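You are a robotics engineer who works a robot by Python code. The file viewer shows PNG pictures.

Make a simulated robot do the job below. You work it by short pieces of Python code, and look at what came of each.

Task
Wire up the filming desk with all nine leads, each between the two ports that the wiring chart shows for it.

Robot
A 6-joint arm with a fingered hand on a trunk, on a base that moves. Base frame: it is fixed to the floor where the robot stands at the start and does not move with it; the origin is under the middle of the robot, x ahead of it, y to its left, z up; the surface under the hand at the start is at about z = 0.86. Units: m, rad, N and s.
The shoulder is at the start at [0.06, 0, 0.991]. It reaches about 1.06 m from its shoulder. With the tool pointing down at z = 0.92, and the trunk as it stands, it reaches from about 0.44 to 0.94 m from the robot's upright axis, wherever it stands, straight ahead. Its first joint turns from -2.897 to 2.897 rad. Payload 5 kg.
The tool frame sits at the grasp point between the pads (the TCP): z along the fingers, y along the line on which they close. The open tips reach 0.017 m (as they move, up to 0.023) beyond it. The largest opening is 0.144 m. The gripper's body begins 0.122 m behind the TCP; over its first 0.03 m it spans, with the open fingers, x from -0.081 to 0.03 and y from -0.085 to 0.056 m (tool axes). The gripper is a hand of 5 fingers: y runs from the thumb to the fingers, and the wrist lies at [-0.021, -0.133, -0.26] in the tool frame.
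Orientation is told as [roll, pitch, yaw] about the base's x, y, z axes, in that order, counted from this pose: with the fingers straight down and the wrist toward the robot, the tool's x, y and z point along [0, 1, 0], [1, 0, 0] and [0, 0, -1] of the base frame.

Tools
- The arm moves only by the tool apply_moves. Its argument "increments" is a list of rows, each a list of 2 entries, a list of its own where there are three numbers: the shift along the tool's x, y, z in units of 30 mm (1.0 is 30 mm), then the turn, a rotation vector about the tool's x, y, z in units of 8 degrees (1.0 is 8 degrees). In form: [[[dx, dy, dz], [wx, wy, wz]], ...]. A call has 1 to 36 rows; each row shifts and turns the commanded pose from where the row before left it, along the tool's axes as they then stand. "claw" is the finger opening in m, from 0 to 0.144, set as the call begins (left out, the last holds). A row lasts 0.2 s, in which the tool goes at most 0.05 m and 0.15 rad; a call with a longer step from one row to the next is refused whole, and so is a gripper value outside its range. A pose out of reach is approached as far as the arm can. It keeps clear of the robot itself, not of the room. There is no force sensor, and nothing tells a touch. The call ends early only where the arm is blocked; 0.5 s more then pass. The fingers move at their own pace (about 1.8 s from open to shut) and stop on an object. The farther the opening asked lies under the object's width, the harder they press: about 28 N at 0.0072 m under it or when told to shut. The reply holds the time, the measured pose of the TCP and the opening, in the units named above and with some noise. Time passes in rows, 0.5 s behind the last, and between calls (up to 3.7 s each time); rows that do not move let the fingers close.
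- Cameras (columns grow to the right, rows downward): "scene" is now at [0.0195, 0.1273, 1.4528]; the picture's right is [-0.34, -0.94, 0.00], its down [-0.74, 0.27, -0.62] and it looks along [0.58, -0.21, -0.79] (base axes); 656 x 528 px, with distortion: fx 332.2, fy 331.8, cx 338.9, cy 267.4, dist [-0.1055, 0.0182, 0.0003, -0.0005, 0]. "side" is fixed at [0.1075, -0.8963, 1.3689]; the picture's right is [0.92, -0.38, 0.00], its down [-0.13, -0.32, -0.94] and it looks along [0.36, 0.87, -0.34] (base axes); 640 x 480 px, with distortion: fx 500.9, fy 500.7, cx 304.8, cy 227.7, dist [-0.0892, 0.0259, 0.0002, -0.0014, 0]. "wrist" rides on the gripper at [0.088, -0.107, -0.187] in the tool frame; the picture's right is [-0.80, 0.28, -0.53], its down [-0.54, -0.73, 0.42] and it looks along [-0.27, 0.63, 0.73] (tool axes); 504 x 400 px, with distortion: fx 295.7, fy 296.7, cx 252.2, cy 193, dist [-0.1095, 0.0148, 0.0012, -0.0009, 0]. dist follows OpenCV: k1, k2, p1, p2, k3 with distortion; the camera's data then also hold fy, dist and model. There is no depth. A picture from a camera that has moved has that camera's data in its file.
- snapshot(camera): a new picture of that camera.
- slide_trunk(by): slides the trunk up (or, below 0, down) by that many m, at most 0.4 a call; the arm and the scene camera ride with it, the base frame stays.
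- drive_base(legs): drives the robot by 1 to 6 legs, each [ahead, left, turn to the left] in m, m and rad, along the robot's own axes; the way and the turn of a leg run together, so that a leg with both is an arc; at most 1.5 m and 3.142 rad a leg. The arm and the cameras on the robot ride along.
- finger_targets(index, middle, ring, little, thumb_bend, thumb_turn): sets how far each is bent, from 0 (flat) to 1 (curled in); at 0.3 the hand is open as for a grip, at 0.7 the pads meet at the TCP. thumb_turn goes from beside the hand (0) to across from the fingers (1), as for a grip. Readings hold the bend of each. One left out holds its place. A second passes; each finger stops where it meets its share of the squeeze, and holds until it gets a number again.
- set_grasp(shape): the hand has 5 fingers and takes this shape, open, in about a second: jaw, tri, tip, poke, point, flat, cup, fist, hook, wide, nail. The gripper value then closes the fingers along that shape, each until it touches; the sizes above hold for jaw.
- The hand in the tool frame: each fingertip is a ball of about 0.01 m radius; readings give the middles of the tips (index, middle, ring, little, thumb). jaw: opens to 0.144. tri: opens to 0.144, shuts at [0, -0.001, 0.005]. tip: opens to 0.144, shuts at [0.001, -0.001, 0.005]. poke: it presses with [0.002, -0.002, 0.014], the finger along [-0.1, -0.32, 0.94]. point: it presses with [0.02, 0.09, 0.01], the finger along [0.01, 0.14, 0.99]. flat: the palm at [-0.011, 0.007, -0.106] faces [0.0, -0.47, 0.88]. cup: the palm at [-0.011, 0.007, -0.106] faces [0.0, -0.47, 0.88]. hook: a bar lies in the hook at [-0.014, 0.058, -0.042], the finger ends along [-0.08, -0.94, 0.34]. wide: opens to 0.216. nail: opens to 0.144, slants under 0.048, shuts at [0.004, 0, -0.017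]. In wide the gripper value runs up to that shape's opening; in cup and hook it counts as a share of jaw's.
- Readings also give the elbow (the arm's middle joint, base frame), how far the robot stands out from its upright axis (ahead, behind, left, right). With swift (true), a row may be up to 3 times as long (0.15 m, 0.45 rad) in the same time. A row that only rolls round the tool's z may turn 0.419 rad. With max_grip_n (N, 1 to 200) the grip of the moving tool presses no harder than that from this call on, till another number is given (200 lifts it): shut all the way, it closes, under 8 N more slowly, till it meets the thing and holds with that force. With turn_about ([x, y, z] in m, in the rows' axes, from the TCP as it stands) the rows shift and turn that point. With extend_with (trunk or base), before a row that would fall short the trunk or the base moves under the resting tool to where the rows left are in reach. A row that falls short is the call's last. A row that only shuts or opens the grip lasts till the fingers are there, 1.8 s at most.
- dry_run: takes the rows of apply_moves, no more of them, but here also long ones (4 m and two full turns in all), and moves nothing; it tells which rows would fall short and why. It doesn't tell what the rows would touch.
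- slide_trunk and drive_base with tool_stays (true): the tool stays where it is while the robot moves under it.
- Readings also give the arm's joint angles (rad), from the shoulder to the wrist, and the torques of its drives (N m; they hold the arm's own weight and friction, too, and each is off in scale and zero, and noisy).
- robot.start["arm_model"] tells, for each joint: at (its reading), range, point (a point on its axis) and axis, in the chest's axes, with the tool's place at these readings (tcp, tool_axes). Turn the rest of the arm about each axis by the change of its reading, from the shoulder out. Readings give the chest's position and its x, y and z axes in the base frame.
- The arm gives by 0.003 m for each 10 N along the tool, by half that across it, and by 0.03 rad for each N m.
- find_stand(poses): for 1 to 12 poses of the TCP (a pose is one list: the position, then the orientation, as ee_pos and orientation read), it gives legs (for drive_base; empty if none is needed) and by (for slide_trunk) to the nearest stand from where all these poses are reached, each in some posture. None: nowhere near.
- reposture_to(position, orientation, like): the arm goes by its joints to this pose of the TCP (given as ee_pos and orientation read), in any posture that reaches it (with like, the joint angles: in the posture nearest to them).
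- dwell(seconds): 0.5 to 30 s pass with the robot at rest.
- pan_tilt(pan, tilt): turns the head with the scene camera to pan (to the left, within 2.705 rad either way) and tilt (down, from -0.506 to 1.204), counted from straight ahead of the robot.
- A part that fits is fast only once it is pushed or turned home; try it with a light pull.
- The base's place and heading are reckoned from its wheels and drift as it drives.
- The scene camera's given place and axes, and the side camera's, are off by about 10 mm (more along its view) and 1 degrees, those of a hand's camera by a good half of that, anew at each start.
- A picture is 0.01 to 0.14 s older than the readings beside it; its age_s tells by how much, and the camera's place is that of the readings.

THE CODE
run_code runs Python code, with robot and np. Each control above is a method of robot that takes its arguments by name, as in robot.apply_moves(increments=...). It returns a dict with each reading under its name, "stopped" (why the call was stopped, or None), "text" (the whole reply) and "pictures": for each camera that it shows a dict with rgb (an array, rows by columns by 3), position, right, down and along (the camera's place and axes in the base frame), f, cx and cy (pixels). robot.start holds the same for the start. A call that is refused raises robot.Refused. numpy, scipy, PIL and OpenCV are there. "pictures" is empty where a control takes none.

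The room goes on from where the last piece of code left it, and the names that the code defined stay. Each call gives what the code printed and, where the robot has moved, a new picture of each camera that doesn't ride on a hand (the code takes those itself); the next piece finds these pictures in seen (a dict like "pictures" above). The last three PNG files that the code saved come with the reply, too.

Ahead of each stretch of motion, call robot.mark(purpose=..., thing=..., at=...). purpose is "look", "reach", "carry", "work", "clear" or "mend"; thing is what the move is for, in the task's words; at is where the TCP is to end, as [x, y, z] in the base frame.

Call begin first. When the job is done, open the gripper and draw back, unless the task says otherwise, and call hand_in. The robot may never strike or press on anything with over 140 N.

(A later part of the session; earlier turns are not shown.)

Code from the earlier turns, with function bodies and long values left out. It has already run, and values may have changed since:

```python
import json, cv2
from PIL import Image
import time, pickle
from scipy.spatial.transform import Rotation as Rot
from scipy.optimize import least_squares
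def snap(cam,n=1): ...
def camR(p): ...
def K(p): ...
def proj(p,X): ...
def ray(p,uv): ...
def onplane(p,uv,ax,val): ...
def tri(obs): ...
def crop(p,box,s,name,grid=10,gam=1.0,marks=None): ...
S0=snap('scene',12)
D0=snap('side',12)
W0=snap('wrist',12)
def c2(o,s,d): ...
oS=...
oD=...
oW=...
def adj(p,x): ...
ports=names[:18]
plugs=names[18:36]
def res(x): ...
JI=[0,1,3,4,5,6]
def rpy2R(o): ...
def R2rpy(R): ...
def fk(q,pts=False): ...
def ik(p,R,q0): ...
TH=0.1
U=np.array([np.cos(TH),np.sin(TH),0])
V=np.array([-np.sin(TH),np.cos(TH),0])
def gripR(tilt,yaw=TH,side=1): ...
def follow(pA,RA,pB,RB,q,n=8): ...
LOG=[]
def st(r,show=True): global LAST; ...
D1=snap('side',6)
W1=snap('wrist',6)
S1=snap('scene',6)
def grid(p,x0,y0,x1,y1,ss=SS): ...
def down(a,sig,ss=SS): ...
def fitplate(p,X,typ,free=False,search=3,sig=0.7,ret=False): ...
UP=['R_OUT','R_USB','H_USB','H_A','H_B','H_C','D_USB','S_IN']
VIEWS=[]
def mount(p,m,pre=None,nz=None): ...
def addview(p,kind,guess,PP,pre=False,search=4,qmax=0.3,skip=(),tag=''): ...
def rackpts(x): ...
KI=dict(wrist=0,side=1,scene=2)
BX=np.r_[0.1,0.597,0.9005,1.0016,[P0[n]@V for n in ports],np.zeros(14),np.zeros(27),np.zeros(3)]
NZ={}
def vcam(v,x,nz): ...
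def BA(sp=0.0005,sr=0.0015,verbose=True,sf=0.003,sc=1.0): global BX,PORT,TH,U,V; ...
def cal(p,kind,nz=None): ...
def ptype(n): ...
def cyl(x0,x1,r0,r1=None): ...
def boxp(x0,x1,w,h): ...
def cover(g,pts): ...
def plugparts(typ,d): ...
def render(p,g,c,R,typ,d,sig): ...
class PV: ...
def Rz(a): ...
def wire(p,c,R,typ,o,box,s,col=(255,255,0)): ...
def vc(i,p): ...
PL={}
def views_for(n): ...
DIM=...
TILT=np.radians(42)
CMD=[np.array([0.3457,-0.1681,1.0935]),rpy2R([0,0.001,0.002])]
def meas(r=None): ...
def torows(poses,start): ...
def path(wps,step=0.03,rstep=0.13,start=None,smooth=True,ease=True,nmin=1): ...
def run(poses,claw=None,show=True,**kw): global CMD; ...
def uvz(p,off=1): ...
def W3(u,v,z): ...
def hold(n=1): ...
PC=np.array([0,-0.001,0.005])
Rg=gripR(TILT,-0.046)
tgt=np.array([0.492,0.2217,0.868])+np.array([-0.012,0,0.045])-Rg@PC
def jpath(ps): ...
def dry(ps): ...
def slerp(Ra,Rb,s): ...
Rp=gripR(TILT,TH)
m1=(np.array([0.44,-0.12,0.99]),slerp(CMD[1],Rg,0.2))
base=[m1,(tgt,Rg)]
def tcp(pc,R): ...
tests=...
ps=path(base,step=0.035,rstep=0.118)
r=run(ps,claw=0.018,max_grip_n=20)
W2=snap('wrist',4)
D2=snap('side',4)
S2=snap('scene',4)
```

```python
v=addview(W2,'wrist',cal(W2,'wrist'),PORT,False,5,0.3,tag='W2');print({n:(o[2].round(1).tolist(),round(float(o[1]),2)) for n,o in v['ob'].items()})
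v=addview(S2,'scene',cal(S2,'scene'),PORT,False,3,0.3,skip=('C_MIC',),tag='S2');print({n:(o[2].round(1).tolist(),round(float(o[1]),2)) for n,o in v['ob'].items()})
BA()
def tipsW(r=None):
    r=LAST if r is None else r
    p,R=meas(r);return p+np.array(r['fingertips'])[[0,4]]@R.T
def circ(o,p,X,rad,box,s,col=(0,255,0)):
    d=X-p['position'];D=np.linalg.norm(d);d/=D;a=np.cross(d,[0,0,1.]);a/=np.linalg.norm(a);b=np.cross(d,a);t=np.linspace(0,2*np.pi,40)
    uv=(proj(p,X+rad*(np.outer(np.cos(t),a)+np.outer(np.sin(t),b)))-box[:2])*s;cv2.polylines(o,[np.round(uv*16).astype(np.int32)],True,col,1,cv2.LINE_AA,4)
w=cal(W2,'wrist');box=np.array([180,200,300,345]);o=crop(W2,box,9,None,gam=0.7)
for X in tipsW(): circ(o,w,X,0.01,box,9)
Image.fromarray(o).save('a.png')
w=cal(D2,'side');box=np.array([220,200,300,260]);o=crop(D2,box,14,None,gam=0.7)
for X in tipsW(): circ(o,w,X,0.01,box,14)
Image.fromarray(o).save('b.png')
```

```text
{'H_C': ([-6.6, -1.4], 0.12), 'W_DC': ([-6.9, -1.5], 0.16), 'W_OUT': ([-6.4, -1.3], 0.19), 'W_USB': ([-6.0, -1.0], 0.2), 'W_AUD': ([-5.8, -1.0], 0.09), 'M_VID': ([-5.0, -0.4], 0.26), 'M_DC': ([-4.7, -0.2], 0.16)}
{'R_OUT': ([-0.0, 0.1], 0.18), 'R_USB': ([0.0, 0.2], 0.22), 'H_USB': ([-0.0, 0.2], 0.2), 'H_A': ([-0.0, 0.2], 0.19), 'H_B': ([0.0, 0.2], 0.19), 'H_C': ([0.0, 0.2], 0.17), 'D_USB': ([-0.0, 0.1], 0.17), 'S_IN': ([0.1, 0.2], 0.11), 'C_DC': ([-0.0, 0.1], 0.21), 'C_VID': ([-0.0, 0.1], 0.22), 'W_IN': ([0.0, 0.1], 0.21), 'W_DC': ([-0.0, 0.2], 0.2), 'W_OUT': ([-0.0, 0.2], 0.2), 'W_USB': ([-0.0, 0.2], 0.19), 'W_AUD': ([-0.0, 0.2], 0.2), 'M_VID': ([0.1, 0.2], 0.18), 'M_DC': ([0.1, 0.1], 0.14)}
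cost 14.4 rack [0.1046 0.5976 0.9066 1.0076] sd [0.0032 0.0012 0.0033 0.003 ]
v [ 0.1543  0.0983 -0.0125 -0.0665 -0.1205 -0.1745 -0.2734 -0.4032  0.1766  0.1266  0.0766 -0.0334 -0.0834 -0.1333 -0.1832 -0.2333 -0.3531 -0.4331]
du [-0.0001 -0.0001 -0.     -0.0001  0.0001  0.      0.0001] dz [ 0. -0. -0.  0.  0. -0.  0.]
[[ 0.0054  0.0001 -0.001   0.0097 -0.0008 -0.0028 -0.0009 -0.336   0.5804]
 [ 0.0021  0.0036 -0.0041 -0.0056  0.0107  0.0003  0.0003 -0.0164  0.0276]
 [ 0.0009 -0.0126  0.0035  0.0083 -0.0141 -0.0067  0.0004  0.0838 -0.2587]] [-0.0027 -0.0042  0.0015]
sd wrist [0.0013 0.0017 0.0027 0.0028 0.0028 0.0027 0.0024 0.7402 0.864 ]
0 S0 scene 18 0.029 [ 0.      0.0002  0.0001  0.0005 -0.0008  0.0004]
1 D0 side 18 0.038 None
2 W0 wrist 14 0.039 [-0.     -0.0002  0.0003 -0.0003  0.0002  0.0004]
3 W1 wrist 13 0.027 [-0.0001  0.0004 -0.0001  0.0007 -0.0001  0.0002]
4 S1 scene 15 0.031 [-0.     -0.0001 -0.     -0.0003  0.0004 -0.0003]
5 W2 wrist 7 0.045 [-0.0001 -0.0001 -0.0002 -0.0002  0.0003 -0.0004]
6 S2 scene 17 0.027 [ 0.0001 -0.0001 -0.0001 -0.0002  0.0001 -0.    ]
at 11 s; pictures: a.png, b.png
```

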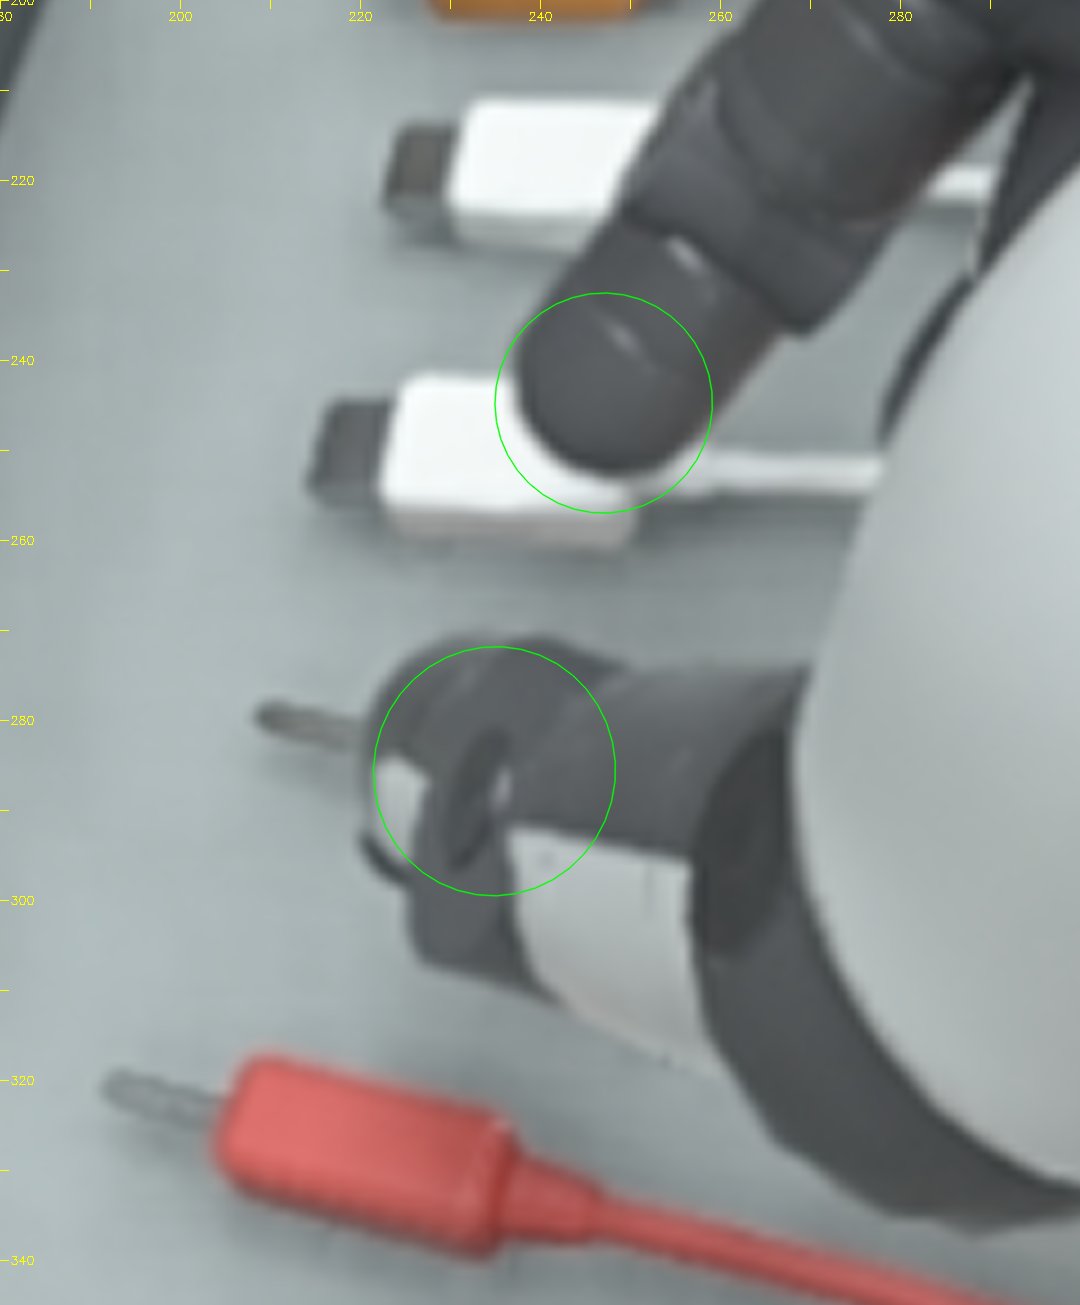

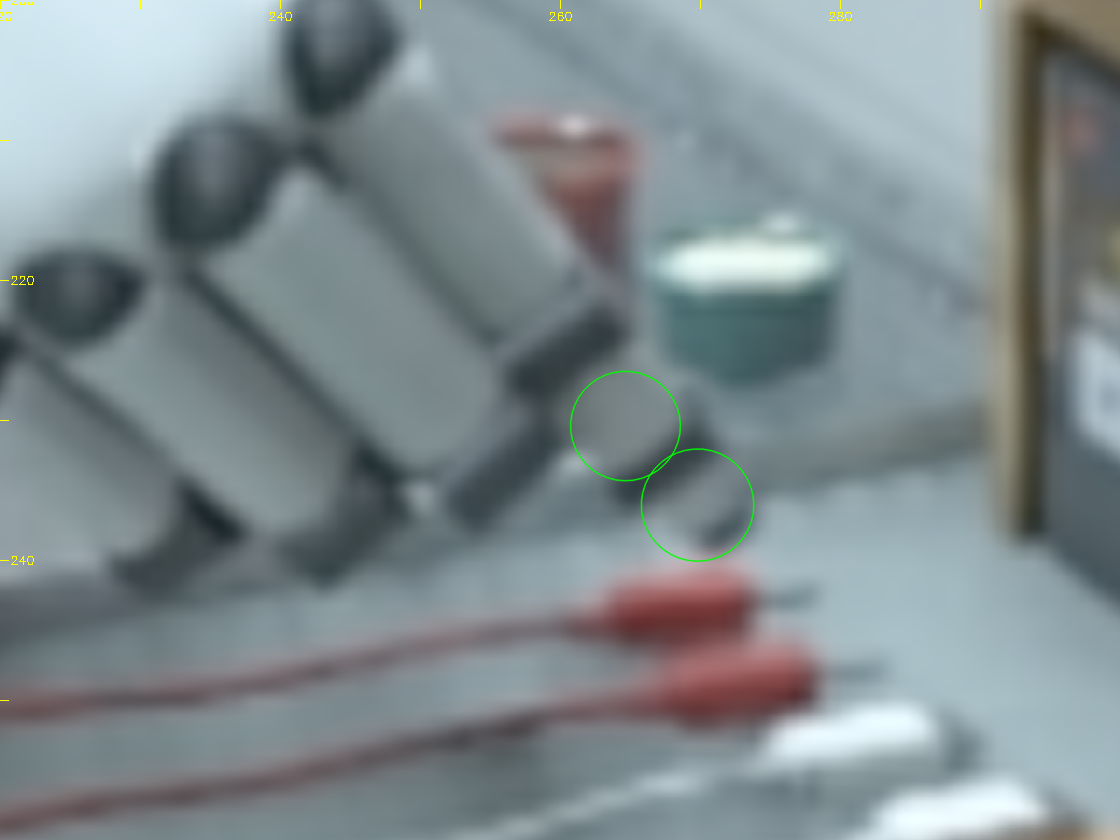

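```python
def redo(i,p,search=3,qmax=0.3,skip=()):
    v=VIEWS[i];g=vc(i,p);nv=addview(p,v['kind'],g,PORT,v['pre'],search,qmax,skip,v['tag']);VIEWS.pop();VIEWS[i]=nv;return nv
v=redo(5,W2);print({n:(o[2].round(1).tolist(),round(float(o[1]),2)) for n,o in v['ob'].items()})
BA()
R1=LOG[3];R2=LOG[4];Rs=robot.start
tiles=[]
for (i,p,r_) in((3,W1,R1),(5,W2,R2),(1,D1,R1),(4,S1,R1),(1,D0,Rs)):
    w=vc(i,p);row=[]
    for X in tipsW(r_):
        c=proj(w,X)[0];h=24 if VIEWS[i]['kind']=='wrist' else 12;s=300/(2*h);box=np.r_[c-h,c+h];o=crop(p,box,s,None,grid=0,gam=0.6)[:299,:299].copy();circ(o,w,X,0.01,box,s);row.append(o)
    tiles.append(np.vstack(row))
Image.fromarray(np.hstack(tiles)).save('a.png')
```

```text
{'R_OUT': ([-0.2, 1.4], 0.13), 'R_USB': ([0.1, 0.8], 0.12), 'H_USB': ([0.4, 0.3], 0.12), 'H_A': ([0.4, 0.1], 0.11), 'H_B': ([0.4, 0.1], 0.11), 'H_C': ([0.4, 0.0], 0.11), 'C_MIC': ([0.3, 1.4], 0.12), 'C_DC': ([0.4, 1.0], 0.12), 'C_VID': ([0.5, 0.7], 0.12), 'W_IN': ([0.4, 0.4], 0.12), 'W_DC': ([0.4, 0.1], 0.13), 'W_OUT': ([0.4, 0.1], 0.17), 'W_USB': ([0.4, 0.2], 0.2), 'W_AUD': ([0.3, -0.0], 0.1), 'M_VID': ([0.4, 0.0], 0.26)}
cost 15.6 rack [0.104  0.5974 0.9073 1.0081] sd [0.003  0.0012 0.003  0.0028]
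v [ 0.1556  0.0996 -0.0111 -0.0651 -0.119  -0.1729 -0.2716 -0.4012  0.1779  0.1278  0.0779 -0.0319 -0.0819 -0.1318 -0.1816 -0.2316 -0.3512 -0.431 ]
du [-0.     -0.0001 -0.     -0.      0.0001 -0.      0.0001] dz [ 0. -0. -0.  0.  0. -0.  0.]
[[ 0.0045 -0.0009 -0.0004  0.0105 -0.0011 -0.0025 -0.0022 -0.4658  0.1042]
 [ 0.0018  0.0028 -0.0015 -0.0057  0.0105  0.001   0.0006 -0.0282  0.0278]
 [-0.0002 -0.0124  0.0035  0.0087 -0.0146 -0.0065  0.0006 -0.0902 -0.2179]] [-0.0031 -0.0042  0.0014]
sd wrist [0.0012 0.0015 0.0027 0.0023 0.0027 0.0026 0.0021 0.7132 0.728 ]
0 S0 scene 18 0.028 [ 0.      0.0002  0.0002  0.0006 -0.0008  0.0003]
1 D0 side 18 0.039 None
2 W0 wrist 14 0.04 [-0.     -0.0002  0.0003 -0.0002 -0.      0.0004]
3 W1 wrist 13 0.027 [-0.0001  0.0004 -0.0001  0.0008 -0.0002  0.0004]
4 S1 scene 15 0.031 [-0.     -0.0001 -0.     -0.0003  0.0003 -0.0003]
5 W2 wrist 15 0.04 [-0.     -0.0002 -0.0003  0.0003  0.0005 -0.0004]
6 S2 scene 17 0.028 [ 0.0001 -0.0001 -0.0001 -0.0003  0.0001 -0.    ]
at 11 s; pictures: a.png
```

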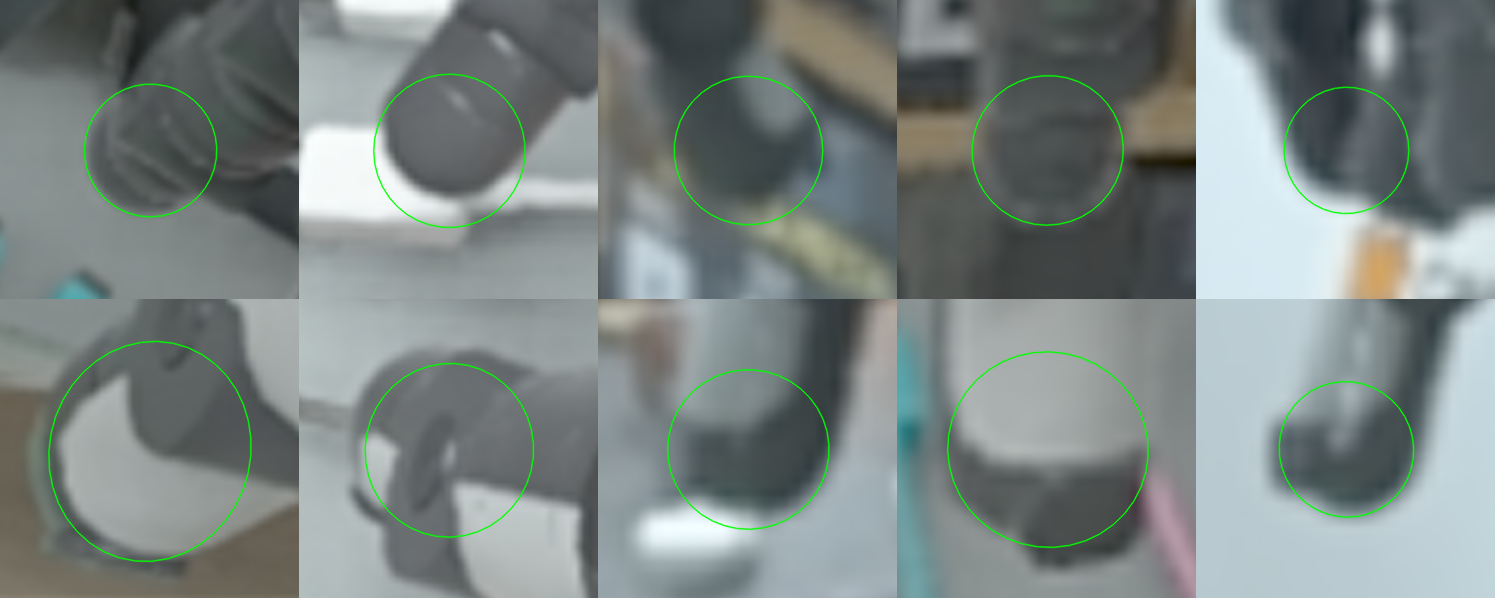

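```python
PV_=dict(C_MIC=.310,C_DC=.260,C_VID=.210,W_IN=.1,W_DC=.05,W_OUT=0,W_USB=-.05,W_AUD=-.1,M_VID=-.22,M_DC=-.30,R_OUT=.288,R_USB=.232,H_USB=.121,H_A=.067,H_B=.013,H_C=-.041,D_USB=-.140,S_IN=-.270)
PR={n:np.array([0,PV_[n],0.101 if n in UP else 0]) for n in ports}   # rack frame: origin at the switcher's OUT port
TIPOBS=[]
for (i,r_,k,off) in((3,R1,0,(-1,5)),(5,R2,0,(-1,-18)),(1,R1,0,(-3,-2)),(4,R1,0,(4,0)),(3,R1,1,(-17,11)),(5,R2,1,(-12,-14)),(1,R1,1,(2,-11)),(4,R1,1,(0,4))):
    w=vcam(VIEWS[i],BX,NZ.get(i));X=tipsW(r_)[k];uv=proj(w,X)[0]+np.array(off)/(6.25 if VIEWS[i]['kind']=='wrist' else 12.5)
    TIPOBS.append((i,X,uv,0.0012*w['f']/np.linalg.norm(X-w['position'])))
G=np.r_[PORT['W_OUT'],TH,BX[36:66]]   # origin(3), yaw, 3x9 mounts, pre(3)
def vcam(v,x,nz): k=KI[v['kind']];return mount(v['p'],x[4+9*k:13+9*k],x[31:34] if v['pre'] else None,nz)
def cal(p,kind,nz=None): k=KI[kind];return mount(p,G[4+9*k:13+9*k],None,nz)
def vc(i,p):
    q=vcam(VIEWS[i],G,NZ.get(i));q['rgb']=p['rgb'];return q
def r2w(X,g=None): g=G if g is None else g;return np.array(X)@Rz(g[3]).T+g[:3]
def w2r(X): return (np.array(X)-G[:3])@Rz(G[3])
def uvz(p,off=1): return w2r(p) if off else np.array(p)@Rz(G[3])
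def setG():
    global PORT,U,V,TH
    TH=G[3];U=Rz(TH)[:,0];V=Rz(TH)[:,1];PORT={n:r2w(PR[n]) for n in ports}
def BA(sp=0.0005,sr=0.0013,verbose=True,sf=0.002,sc=0.7):
    global G
    from scipy.sparse import lil_matrix
    mv=[i for i,v in enumerate(VIEWS) if v['kind']!='side'];mi={i:34+6*j for j,i in enumerate(mv)}
    x0=np.r_[G,np.concatenate([NZ.get(i,np.zeros(6)) for i in mv])]
    def rs(x,det=False):
        r=[];per=[];own=[]
        for i,v in enumerate(VIEWS):
            nz=x[mi[i]:mi[i]+6] if i in mi else None
            e=proj(vcam(v,x,nz),r2w([PR[n] for n in v['ob']],x))-np.array([o[0] for o in v['ob'].values()]) if v['ob'] else np.zeros((1,2))
            r.append(e.ravel()/0.08);per.append(e);own.append(i)
            if i in mi: r.append(nz/np.array([sp]*3+[sr]*3));own.append(i)
        for i,X,uv,sg in TIPOBS: r.append((proj(vcam(VIEWS[i],x,None),X)[0]-uv)/sg);own.append(-1)
        for k,s in enumerate((0.55,1,1)):
            m=x[4+9*k:13+9*k];r.append(np.r_[m[:3]/(0.008*s),m[3:6]/(0.012*s),m[6:7]/sf,m[7:9]/sc]);own.append(-1)
        r.append(x[31:34]/0.01);own.append(-1)
        return (per,np.concatenate([np.full(len(a),o) for a,o in zip(r,own)])) if det else np.concatenate(r)
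    own=rs(x0,True)[1]
    def jac(x):
        f=rs(x);J=np.zeros((len(f),len(x)));h=1e-6
        for k in range(34): y=x.copy();y[k]+=h;J[:,k]=(rs(y)-f)/h
        for k in range(6):
            y=x.copy();y[34+k::6]+=h;d=(rs(y)-f)/h
            for i in mv: J[own==i,mi[i]+k]=d[own==i]
        return J
    s=least_squares(rs,x0,jac=jac,loss='soft_l1',f_scale=2.0,x_scale='jac',max_nfev=25)
    G=s.x[:34].copy();setG()
    for i in mv: NZ[i]=s.x[mi[i]:mi[i]+6]
    if verbose:
        sd=np.sqrt(np.diag(np.linalg.pinv(s.jac.T@s.jac)))
        print('cost',round(s.cost,1),'rack',G[:4],'sd',sd[:4]);print(G[4:31].reshape(3,9),G[31:34]);print('sd wrist',sd[4:13])
        for i,(v,e) in enumerate(zip(VIEWS,rs(s.x,True)[0])):
            if i>=len(VIEWS)-8: print(i,v['tag'],v['kind'],len(v['ob']),round(np.sqrt((e**2).mean()),3),NZ.get(i))
old=(np.array([0.5947*np.cos(.102)+0.1292*np.sin(.102),0.5947*np.sin(.102)-0.1292*np.cos(.102),0.9015]),0.102)
PLR={n:np.r_[(PL[n][0]-old[0])@Rz(old[1]),PL[n][1]-old[1]] for n in plugs}
BA()
def torack(p):
    q=dict(p);q['position']=w2r(p['position'])
    for k in('right','down','along'): q[k]=p[k]@Rz(G[3])
    return q
CVR=[torack(vc(i,p)) for i,p in enumerate((S0,D0,W0,W1,S1,W2,S2))]
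def views_for(n):
    out=[]
    for i,cv_ in enumerate(CVR):
        if i==2 and n not in oW: continue
        if i==3 and n[:2] in('re','pi','ye'): continue
        if i==4: continue
        if i==5 and n in('red2','wh1','wh2'): continue
        if i==6 and n in('red1','red2','wh1'): continue
        v=PV(cv_,PLR[n][:3],Rz(PLR[n][3]),ptype(n),m=3,white=n[:2]=='wh')
        if v.ok: out.append(v)
    return out
t0=time.time()
for n in ('red1','or1','or2','bl1','bl2','te1'):
    typ=ptype(n);d0=np.array(DIM[typ])
    for it in range(2):
        vs=views_for(n)
        def f(x):
            d=d0.copy();d[:4]=x[4:8];d[6:8]=x[8:10]
            return np.concatenate([v.res(x[:3],Rz(x[3]),d) for v in vs])
        s=least_squares(f,np.r_[PLR[n],d0[:4],d0[6:8]] if it==0 else s.x,x_scale=[.001]*3+[.05]+[.001]*6,max_nfev=8,loss='soft_l1')
        PLR[n]=s.x[:4]
    print(n,len(vs),s.x[:4],s.x[4:]*1000,'bottom',round(s.x[2]-s.x[6]/2,4),round(np.sqrt(np.mean(s.fun**2)),2),round(time.time()-t0))
```

```text
cost 36.8 rack [ 0.6085 -0.0694  0.9065  0.1067] sd [0.0005 0.0006 0.0007 0.0015]
[[ 0.0048 -0.0007 -0.0003  0.0119 -0.0018 -0.0049 -0.0014 -0.6801 -0.3551]
 [ 0.0036  0.0036 -0.0049 -0.0057  0.0092 -0.0007  0.0009  0.0873  0.0581]
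 [-0.0006 -0.0127  0.0033  0.0083 -0.0153 -0.0082  0.0007 -0.6574 -0.3387]] [-0.0028 -0.0037  0.0017]
sd wrist [0.0005 0.0005 0.0009 0.0015 0.0017 0.0013 0.001  0.444  0.375 ]
0 S0 scene 18 0.031 [ 0.0001  0.0001  0.     -0.0001 -0.0007  0.0001]
1 D0 side 18 0.04 None
2 W0 wrist 14 0.042 [-0.0001 -0.0001  0.0006 -0.0002  0.0002  0.0003]
3 W1 wrist 13 0.024 [-0.0001  0.0006 -0.      0.0008 -0.0007  0.    ]
4 S1 scene 15 0.033 [-0.0001 -0.0001  0.0001 -0.0002  0.0004 -0.0001]
5 W2 wrist 15 0.045 [ 0.0001 -0.0003 -0.0006  0.0001  0.0002  0.0002]
6 S2 scene 17 0.035 [ 0.0001 -0.0001 -0.     -0.      0.0001  0.0001]
red1 4 [-0.0761  0.3391 -0.0394 -0.1431] [25.775  10.7097 10.1414 13.7562  8.6563  3.8711] bottom -0.0445 1.84 12
or1 6 [-0.0666  0.1889 -0.0379  0.0206] [26.8111 12.2719  9.469   8.9152  6.5688  3.7811] bottom -0.0426 1.84 24
or2 6 [-0.0658  0.149  -0.0378  0.0182] [26.9984 12.3765  9.1697  8.6322  6.8312  3.9349] bottom -0.0424 1.77 38
bl1 6 [-0.077   0.1011 -0.0388  0.0096] [26.5614 19.9687  8.8592  8.5925  6.2196  4.2   ] bottom -0.0432 1.79 53
bl2 6 [-0.077   0.0611 -0.0389  0.0025] [26.2611 20.0646  9.2359  8.6781  6.6822  4.2752] bottom -0.0435 1.93 71
te1 5 [-0.0758 -0.142  -0.039  -0.1393] [27.4608 16.1802  8.0603  7.583   6.2333  3.8498] bottom -0.043 1.65 83
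at 11 s; pictures: none, as the robot has not moved
```

```python
DIM=dict(aud=[0.0262,0.0107,0.0095,0.014,0.0035,0.0035,0.0075,0.0039],dc=[0.027,0.0123,0.0095,0.0088,0.0055,0.0055,0.0067,0.0039],usb=[0.0274,0.0162,0.008,0.0076,0.012,0.0045,0.0063,0.0038],vid=[0.0264,0.020,0.009,0.0086,0.014,0.004,0.0065,0.0042])
ZT=-0.043
for n in plugs:
    for it in range(2):
        vs=views_for(n)
        s=least_squares(lambda x:np.concatenate([v.res(x[:3],Rz(x[3])) for v in vs]),PLR[n],x_scale=[.001]*3+[.05],max_nfev=6,loss='soft_l1');PLR[n]=s.x
    print(n,len(vs),s.x,round(np.sqrt(np.mean(s.fun**2)),2))
def show(p,items,box,s,name,gam=0.8,extra=None):
    box=np.array(box,float);o=crop(p,box,s,None,gam=gam)
    for c,R,typ in items: wire(p,c,R,typ,o,box,s)
    if extra: extra(o,box,s)
    if name: Image.fromarray(o).save(name)
    return o
show(CVR[5],[(PLR[n][:3],Rz(PLR[n][3]),ptype(n)) for n in plugs[:10]],(200,105,300,215),11,'a.png')
show(CVR[5],[(PLR[n][:3],Rz(PLR[n][3]),ptype(n)) for n in plugs[:10]],(180,230,280,345),11,'b.png')
```

```text
red1 4 [-0.0762  0.3391 -0.0393 -0.1436] 1.83
red2 3 [-0.0822  0.2996 -0.0391 -0.148 ] 2.06
wh1 3 [-0.0774  0.2633 -0.0387  0.0025] 2.34
wh2 5 [-0.0773  0.2233 -0.0389 -0.009 ] 1.63
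or1 6 [-0.0667  0.1889 -0.0379  0.0207] 1.82
or2 6 [-0.0658  0.149  -0.0379  0.0192] 1.74
bl1 6 [-0.077   0.1011 -0.0387  0.0087] 1.7
bl2 6 [-0.077   0.0611 -0.0388  0.0036] 1.87
pu1 6 [-0.0826  0.0258 -0.0379  0.0402] 1.7
pu2 6 [-0.0812 -0.0144 -0.0382  0.037 ] 1.19
gr1 6 [-0.0811 -0.0638 -0.0391  0.0172] 1.41
gr2 5 [-0.0866 -0.1001 -0.0385 -0.045 ] 1.64
te1 5 [-0.0758 -0.142  -0.039  -0.139 ] 1.64
te2 5 [-0.077  -0.1808 -0.0392 -0.2013] 1.88
pi1 4 [-0.0761 -0.2248 -0.0372 -0.0684] 1.85
pi2 4 [-0.0783 -0.2645 -0.0378 -0.0648] 1.62
ye1 4 [-0.0467 -0.3097 -0.0382 -0.1392] 2.12
ye2 4 [-0.0523 -0.349  -0.0386 -0.1363] 2.07
at 11 s; pictures: a.png, b.png
```

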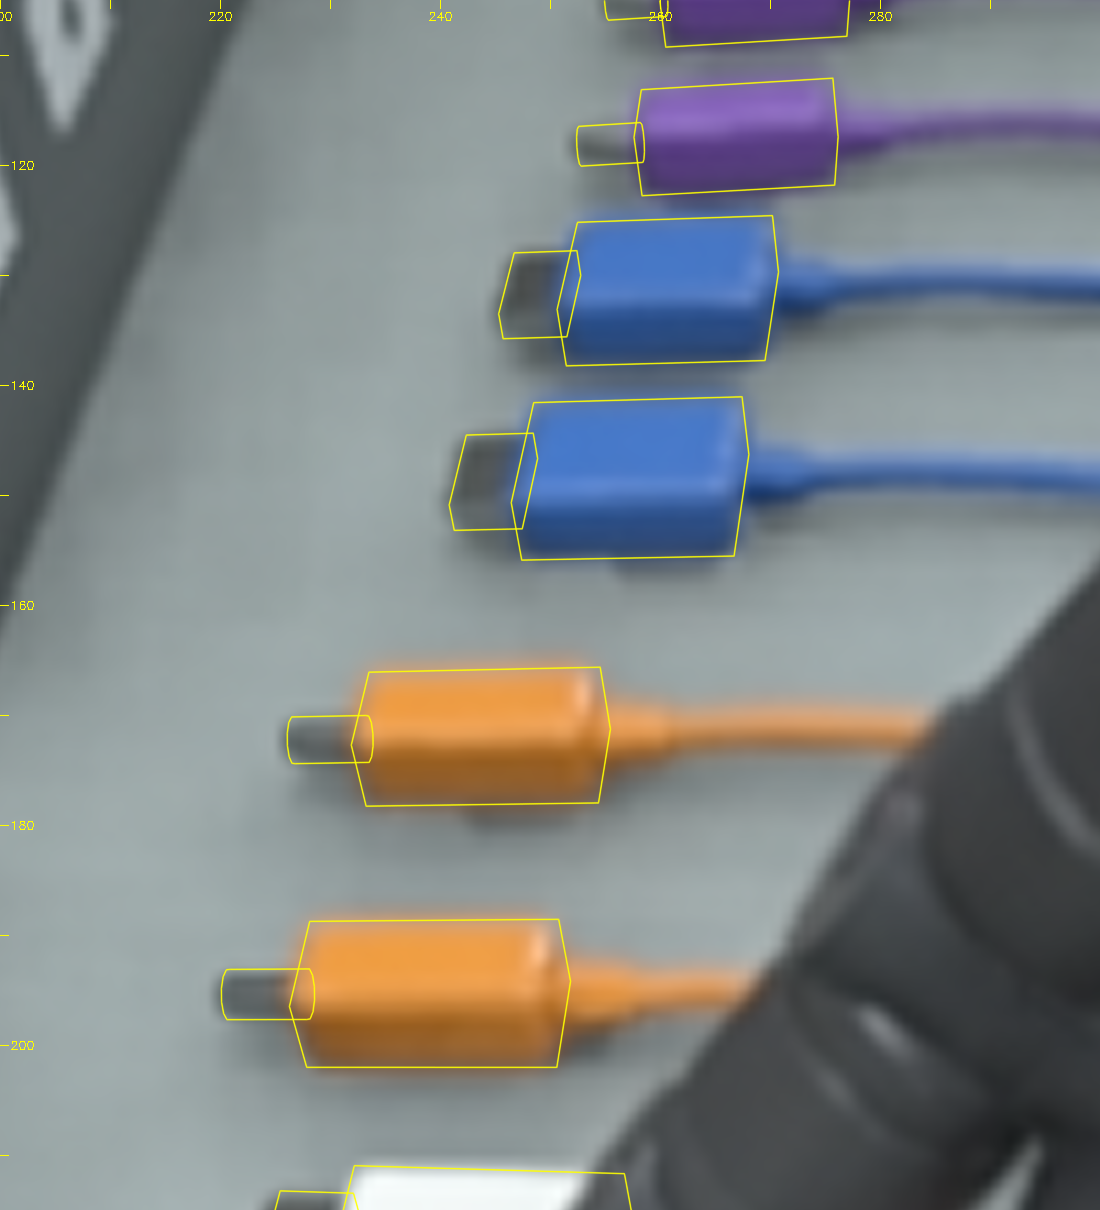

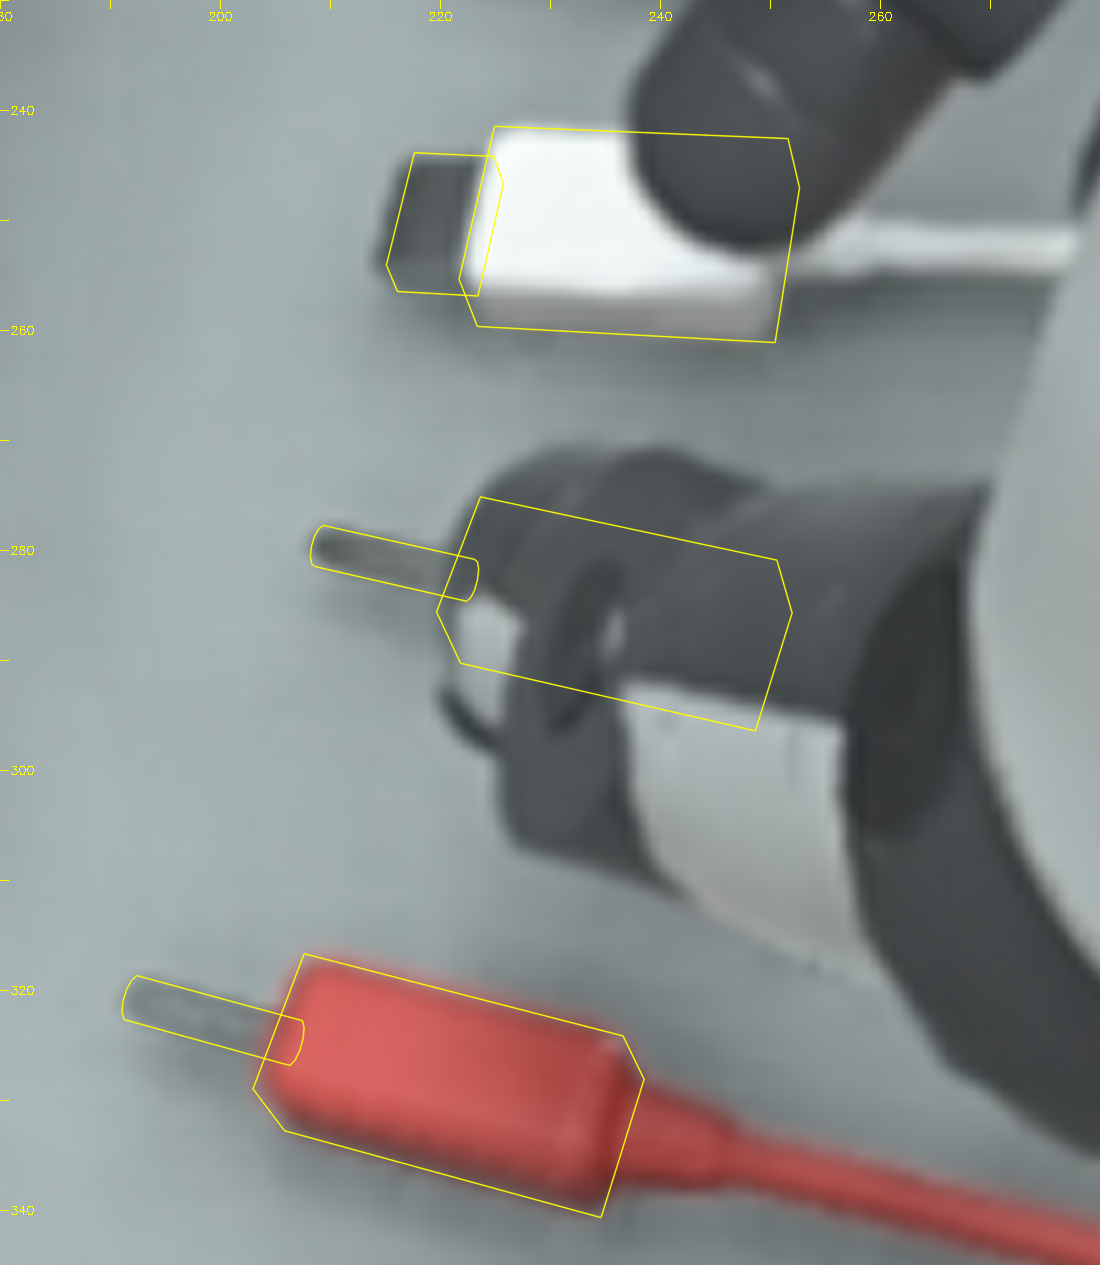

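```python
pT,RT=meas();pr_=w2r(pT);Rr=Rz(G[3]).T@RT
def onpl(p,uv,X0,n): d=ray(p,uv)[0];return p['position']+d*((X0-p['position'])@n)/(d@n)
for nm,uv,y in(('littlePIP low',(231.0,242.3),0.02),('ringPIP low',(243.3,242.0),0.025),('midPIP low',(254,238),0.028),('littleMCP low',(215,230),0.03),('index low',(270.5,239.2),0.0174)):
    X=onpl(CVR[1],uv,pr_+Rr[:,1]*y,Rr[:,1]);print(nm,(X-pr_)@Rr,'z above tcp',round(X[2]-pr_[2],4))
print('tips z',w2r(tipsW())[:,2]-pr_[2])
print('shelfR',tri([(CVR[0],oS['shelfR']),(CVR[1],oD['shelfR']),(CVR[6],(516.5,177.5))]))
print('shelfL',tri([(CVR[1],(274.5,146)),(CVR[6],(162.3,195.8))]))
print('chartBL',tri([(CVR[0],oS['chartBL']),(CVR[2],oW['chartBL']),(CVR[6],(264.5,186))]))
print('chartTL',tri([(CVR[1],(270+265/3.5,68/3.5)),(CVR[6],(240+45/6,58/6))]))
crop(D0,(480,200,570,270),10,'a.png')
```

```text
littlePIP low [-0.0753  0.02   -0.0579] z above tcp -0.0074
ringPIP low [-0.0543  0.025  -0.0373] z above tcp -0.0086
midPIP low [-0.0293  0.028  -0.0258] z above tcp -0.0005
littleMCP low [-0.077   0.03   -0.1137] z above tcp 0.0329
index low [-0.0047  0.0174  0.0139] z above tcp -0.0135
tips z [-0.0049 -0.0029]
shelfR (array([-0.0424, -0.363 ,  0.2127]), [array([-0.6,  0. ]), array([ 0.2, -1. ]), array([0.7, 0.7])])
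shelfL (array([-0.042 ,  0.365 ,  0.2129]), [array([ 0.1, -0.2]), array([0.1, 0.3])])
chartBL (array([-0.035 ,  0.1705,  0.2165]), [array([-0.1,  0.3]), array([-0.3, -0.2]), array([ 0.4, -0.3])])
chartTL (array([0.0373, 0.1728, 0.51  ]), [array([0. , 0.2]), array([-0. , -0.2])])
at 11 s; pictures: a.png
```

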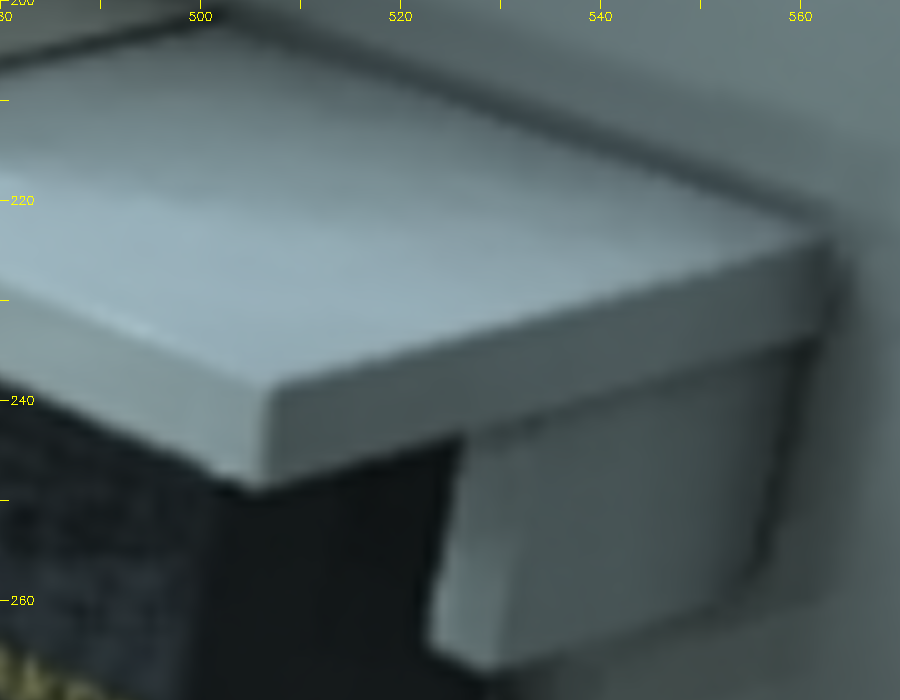

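```python
ZT=-0.044;TILT=np.radians(41);DEL=np.radians(4.5)
RGT=gripR(TILT,0.0)@Rot.from_rotvec([-DEL,0,0]).as_matrix()   # tool axes in the level grip frame (x ahead, y left, z up)
def Rpy(yaw=0,pitch=0,roll=0): return Rot.from_euler('ZYX',[yaw,pitch,roll]).as_matrix()
def pose_w(pc,Rg_):
    R=Rz(G[3])@Rg_@RGT;return r2w(pc)-R@PC,R
def pose_r(p,R):
    return w2r(p+R@PC),Rz(G[3]).T@R@RGT.T
def ypr(R): return Rot.from_matrix(R).as_euler('ZYX')
LOOKS=[]
def look(n=3,tag='',side=True,skip=(),search=3,pr=True):
    p=snap('wrist',n);v=addview(p,'wrist',cal(p,'wrist'),PORT,False,search,0.22,skip,tag);i=len(VIEWS)-1
    names_=list(v['ob'])
    def rs(nz):
        e=(proj(cal(p,'wrist',nz),[PORT[k] for k in names_])-np.array([v['ob'][k][0] for k in names_])).ravel()/0.08 if names_ else np.zeros(0)
        return np.r_[e,nz/np.array([0.0006]*3+[0.002]*3)]
    s=least_squares(rs,np.zeros(6),x_scale=0.001,loss='soft_l1',f_scale=2)
    if names_:
        e=np.linalg.norm(s.fun[:-6].reshape(-1,2),axis=1)*0.08
        for k,x in zip(list(names_),e):
            if x>0.25: names_.remove(k);del v['ob'][k]
        s=least_squares(rs,s.x,x_scale=0.001,loss='soft_l1',f_scale=2)
    NZ[i]=s.x;cam=torack(cal(p,'wrist',s.x));c0=cal(p,'wrist')
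    pT,RT=meas();dR=Rot.from_rotvec(s.x[3:]).as_matrix();pT=c0['position']+s.x[:3]+dR@(pT-c0['position']);RT=dR@RT
    pc,Rg_=pose_r(pT,RT);cp,cR=pose_r(*CMD)
    L=dict(cam=cam,pc=pc,R=Rg_,tips=w2r(pT+np.array(LAST['fingertips'])[[0,4]]@RT.T),r=LAST,cmd=(cp,cR),tag=tag,i=i)
    if side: L['side']=torack(cal(snap('side',n),'side'))
    LOOKS.append(L)
    if pr: print('look',tag,len(names_),'ports rms',round(np.sqrt(np.mean(s.fun[:-6]**2))*0.08,3) if names_ else None,'pinch',(pc*1000).round(1),'ypr',ypr(Rg_).round(3),'| vs cmd',((pc-cp)*1000).round(1),ypr(Rg_@cR.T).round(3),'| vs read',((pc-pose_r(*meas())[0])*1000).round(1))
    return L
def go(wps,claw=None,**kw):
    pk={k:kw.pop(k) for k in list(kw) if k in('step','rstep','smooth','ease','nmin')}
    return run(path([pose_w(p,R) for p,R in wps],**pk),claw=claw,**kw)
def handpic(L,name='a.png',items=(),box=(170,200,310,330),s=9,gam=0.8,tips=False):
    def ex(o,box,s):
        if tips:
            for X in L['tips']: circ(o,L['cam'],X,0.0095,box,s)
    return show(L['cam'],items,box,s,name,gam,ex)
def sidepic(L,name='b.png',items=(),h=35,s=14,gam=0.8):
    c=proj(L['side'],L['pc'])[0];return show(L['side'],items,(c[0]-h,c[1]-h*0.7,c[0]+h,c[1]+h*0.7),s,name,gam)
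n='red2';Rq=Rz(PLR[n][3]);pc=PLR[n][:3]+Rq@[-0.0025,0.001,0];pc[2]=-0.0335
robot.mark(purpose='reach',thing='red lead, right plug',at=pose_w(pc,Rq)[0].tolist())
go([(pc+[0,0,0.018],Rq),(pc,Rq)],step=0.012)
L=look(tag='red2 open');it=[(PLR[k][:3],Rz(PLR[k][3]),ptype(k)) for k in('red1','red2','wh1')]
handpic(L,items=it,tips=True);sidepic(L);print(L['tips'])
```

```text
t 12.7 stop None uvz [-0.0881  0.3005 -0.0289] err mm [-0.2 -0.4  0.8] rot [ 0.001 -0.006 -0.002] w 0.0188 
   tips [0.0003, 0.0174, 0.0068] [0.0017, -0.0216, 0.0045] tau [1.27, -30.83, -0.25, -10.63, -2.02, -0.78, -0.16] chestz 0.8615
look red2 open 13 ports rms 0.04 pinch [-84.8 300.5 -33.1] ypr [-0.147 -0.006  0.001] | vs cmd [-0.2 -0.5  0.4] [ 0.001 -0.006  0.001] | vs read [-0.  -0.1 -0.4]
[[-0.087   0.2822 -0.0332]
 [-0.0798  0.3206 -0.0328]]
at 13 s; pictures: scene, side, a.png, b.png
```

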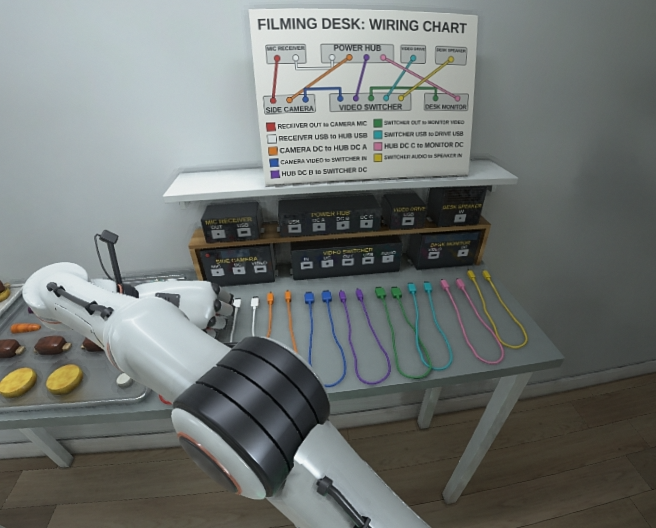

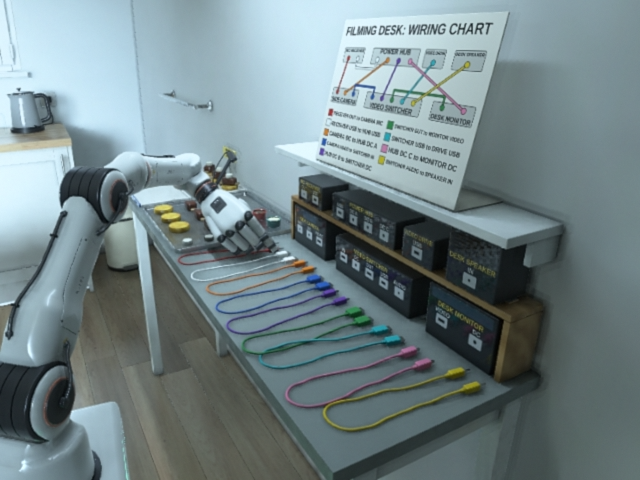

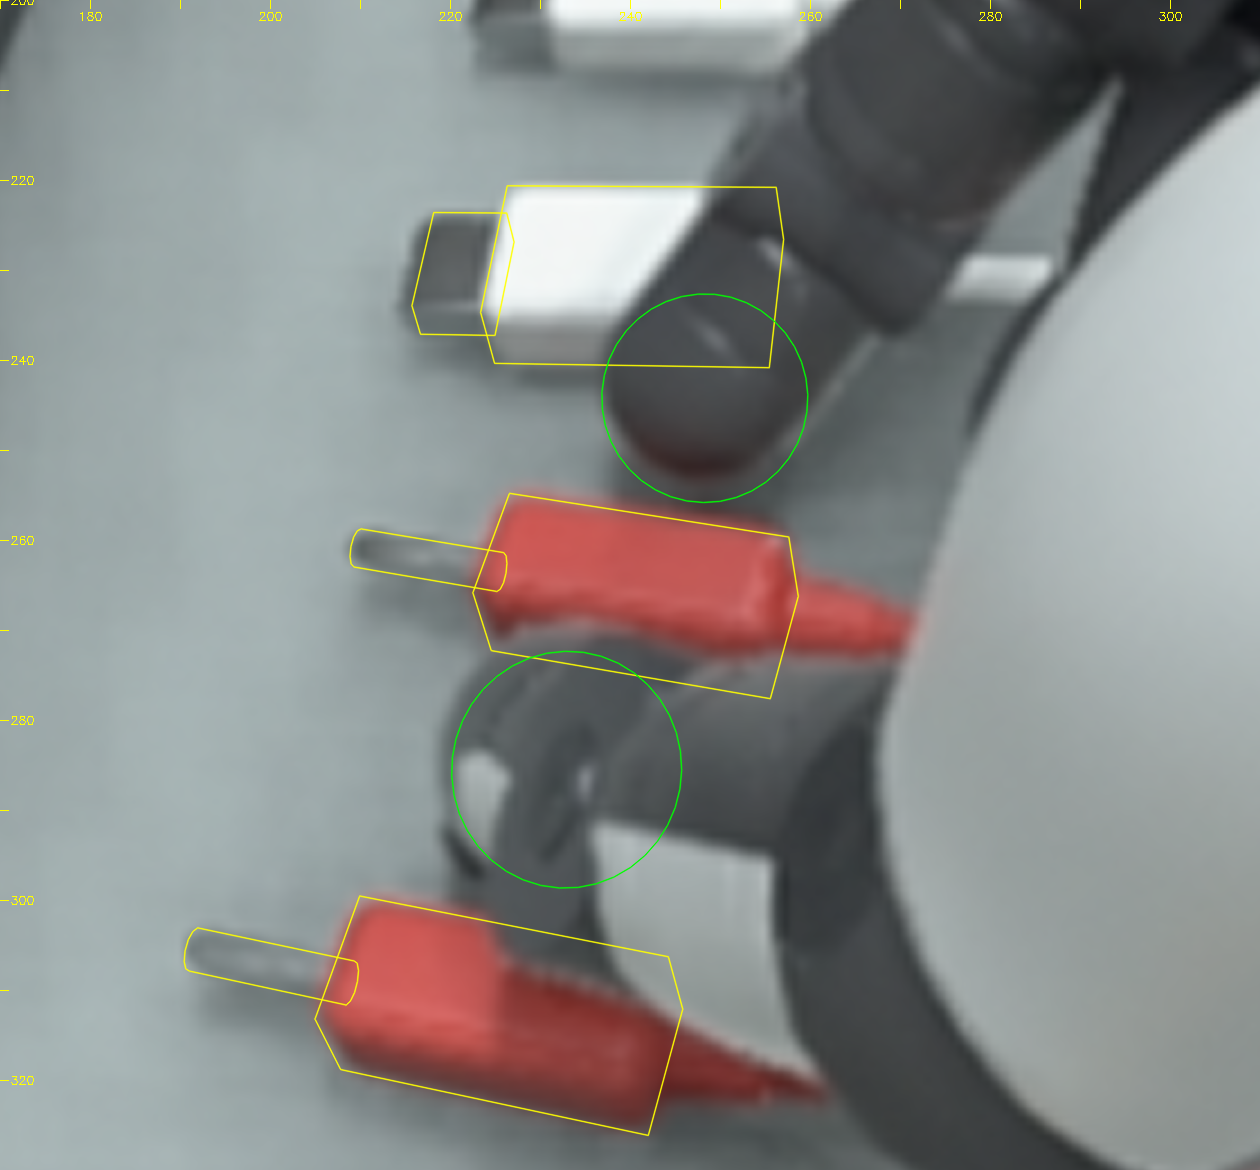

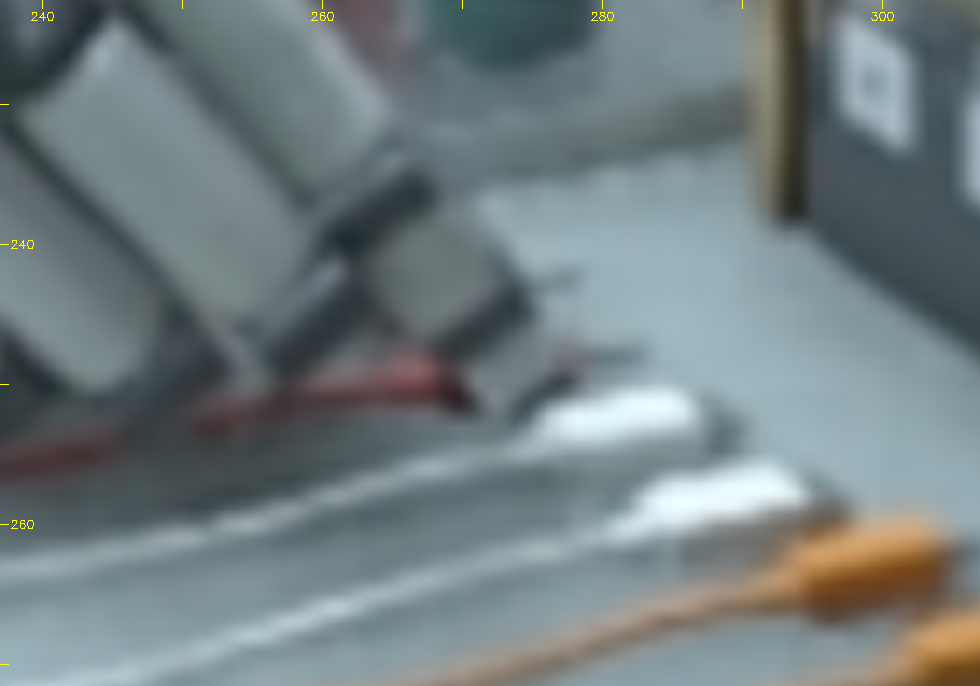

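```python
run(hold(1),claw=0.0,max_grip_n=20)
L=look(tag='red2 shut');handpic(L,items=it,tips=True);print(L['tips'],LAST['bend'],LAST['fingertips'])
```

```text
t 14.0 stop None uvz [-0.0879  0.3002 -0.0291] err mm [ 0.1 -0.7  0.6] rot [-0.    -0.005  0.001] w 0.009 
   tips [0.0022, 0.0112, 0.0056] [0.0008, -0.0154, 0.0043] tau [0.61, -30.25, 0.08, -11.11, -2.0, -0.56, -0.14] chestz 0.8615
look red2 shut 14 ports rms 0.052 pinch [-84.5 300.2 -33.3] ypr [-0.144 -0.005  0.001] | vs cmd [ 0.  -0.8  0.2] [ 0.004 -0.005 -0.   ] | vs read [-0.1 -0.1 -0.5]
[[-0.0849  0.2879 -0.0316]
 [-0.0816  0.3143 -0.0331]] [0.69, 0.97, 0.98, 0.99, 0.67, 1.0] [[0.0022, 0.0112, 0.0056], [-0.012, -0.0055, -0.0754], [-0.0343, -0.0104, -0.0846], [-0.0509, -0.0098, -0.0937], [0.0008, -0.0154, 0.0043]]
at 14 s; pictures: scene, side, a.png
```

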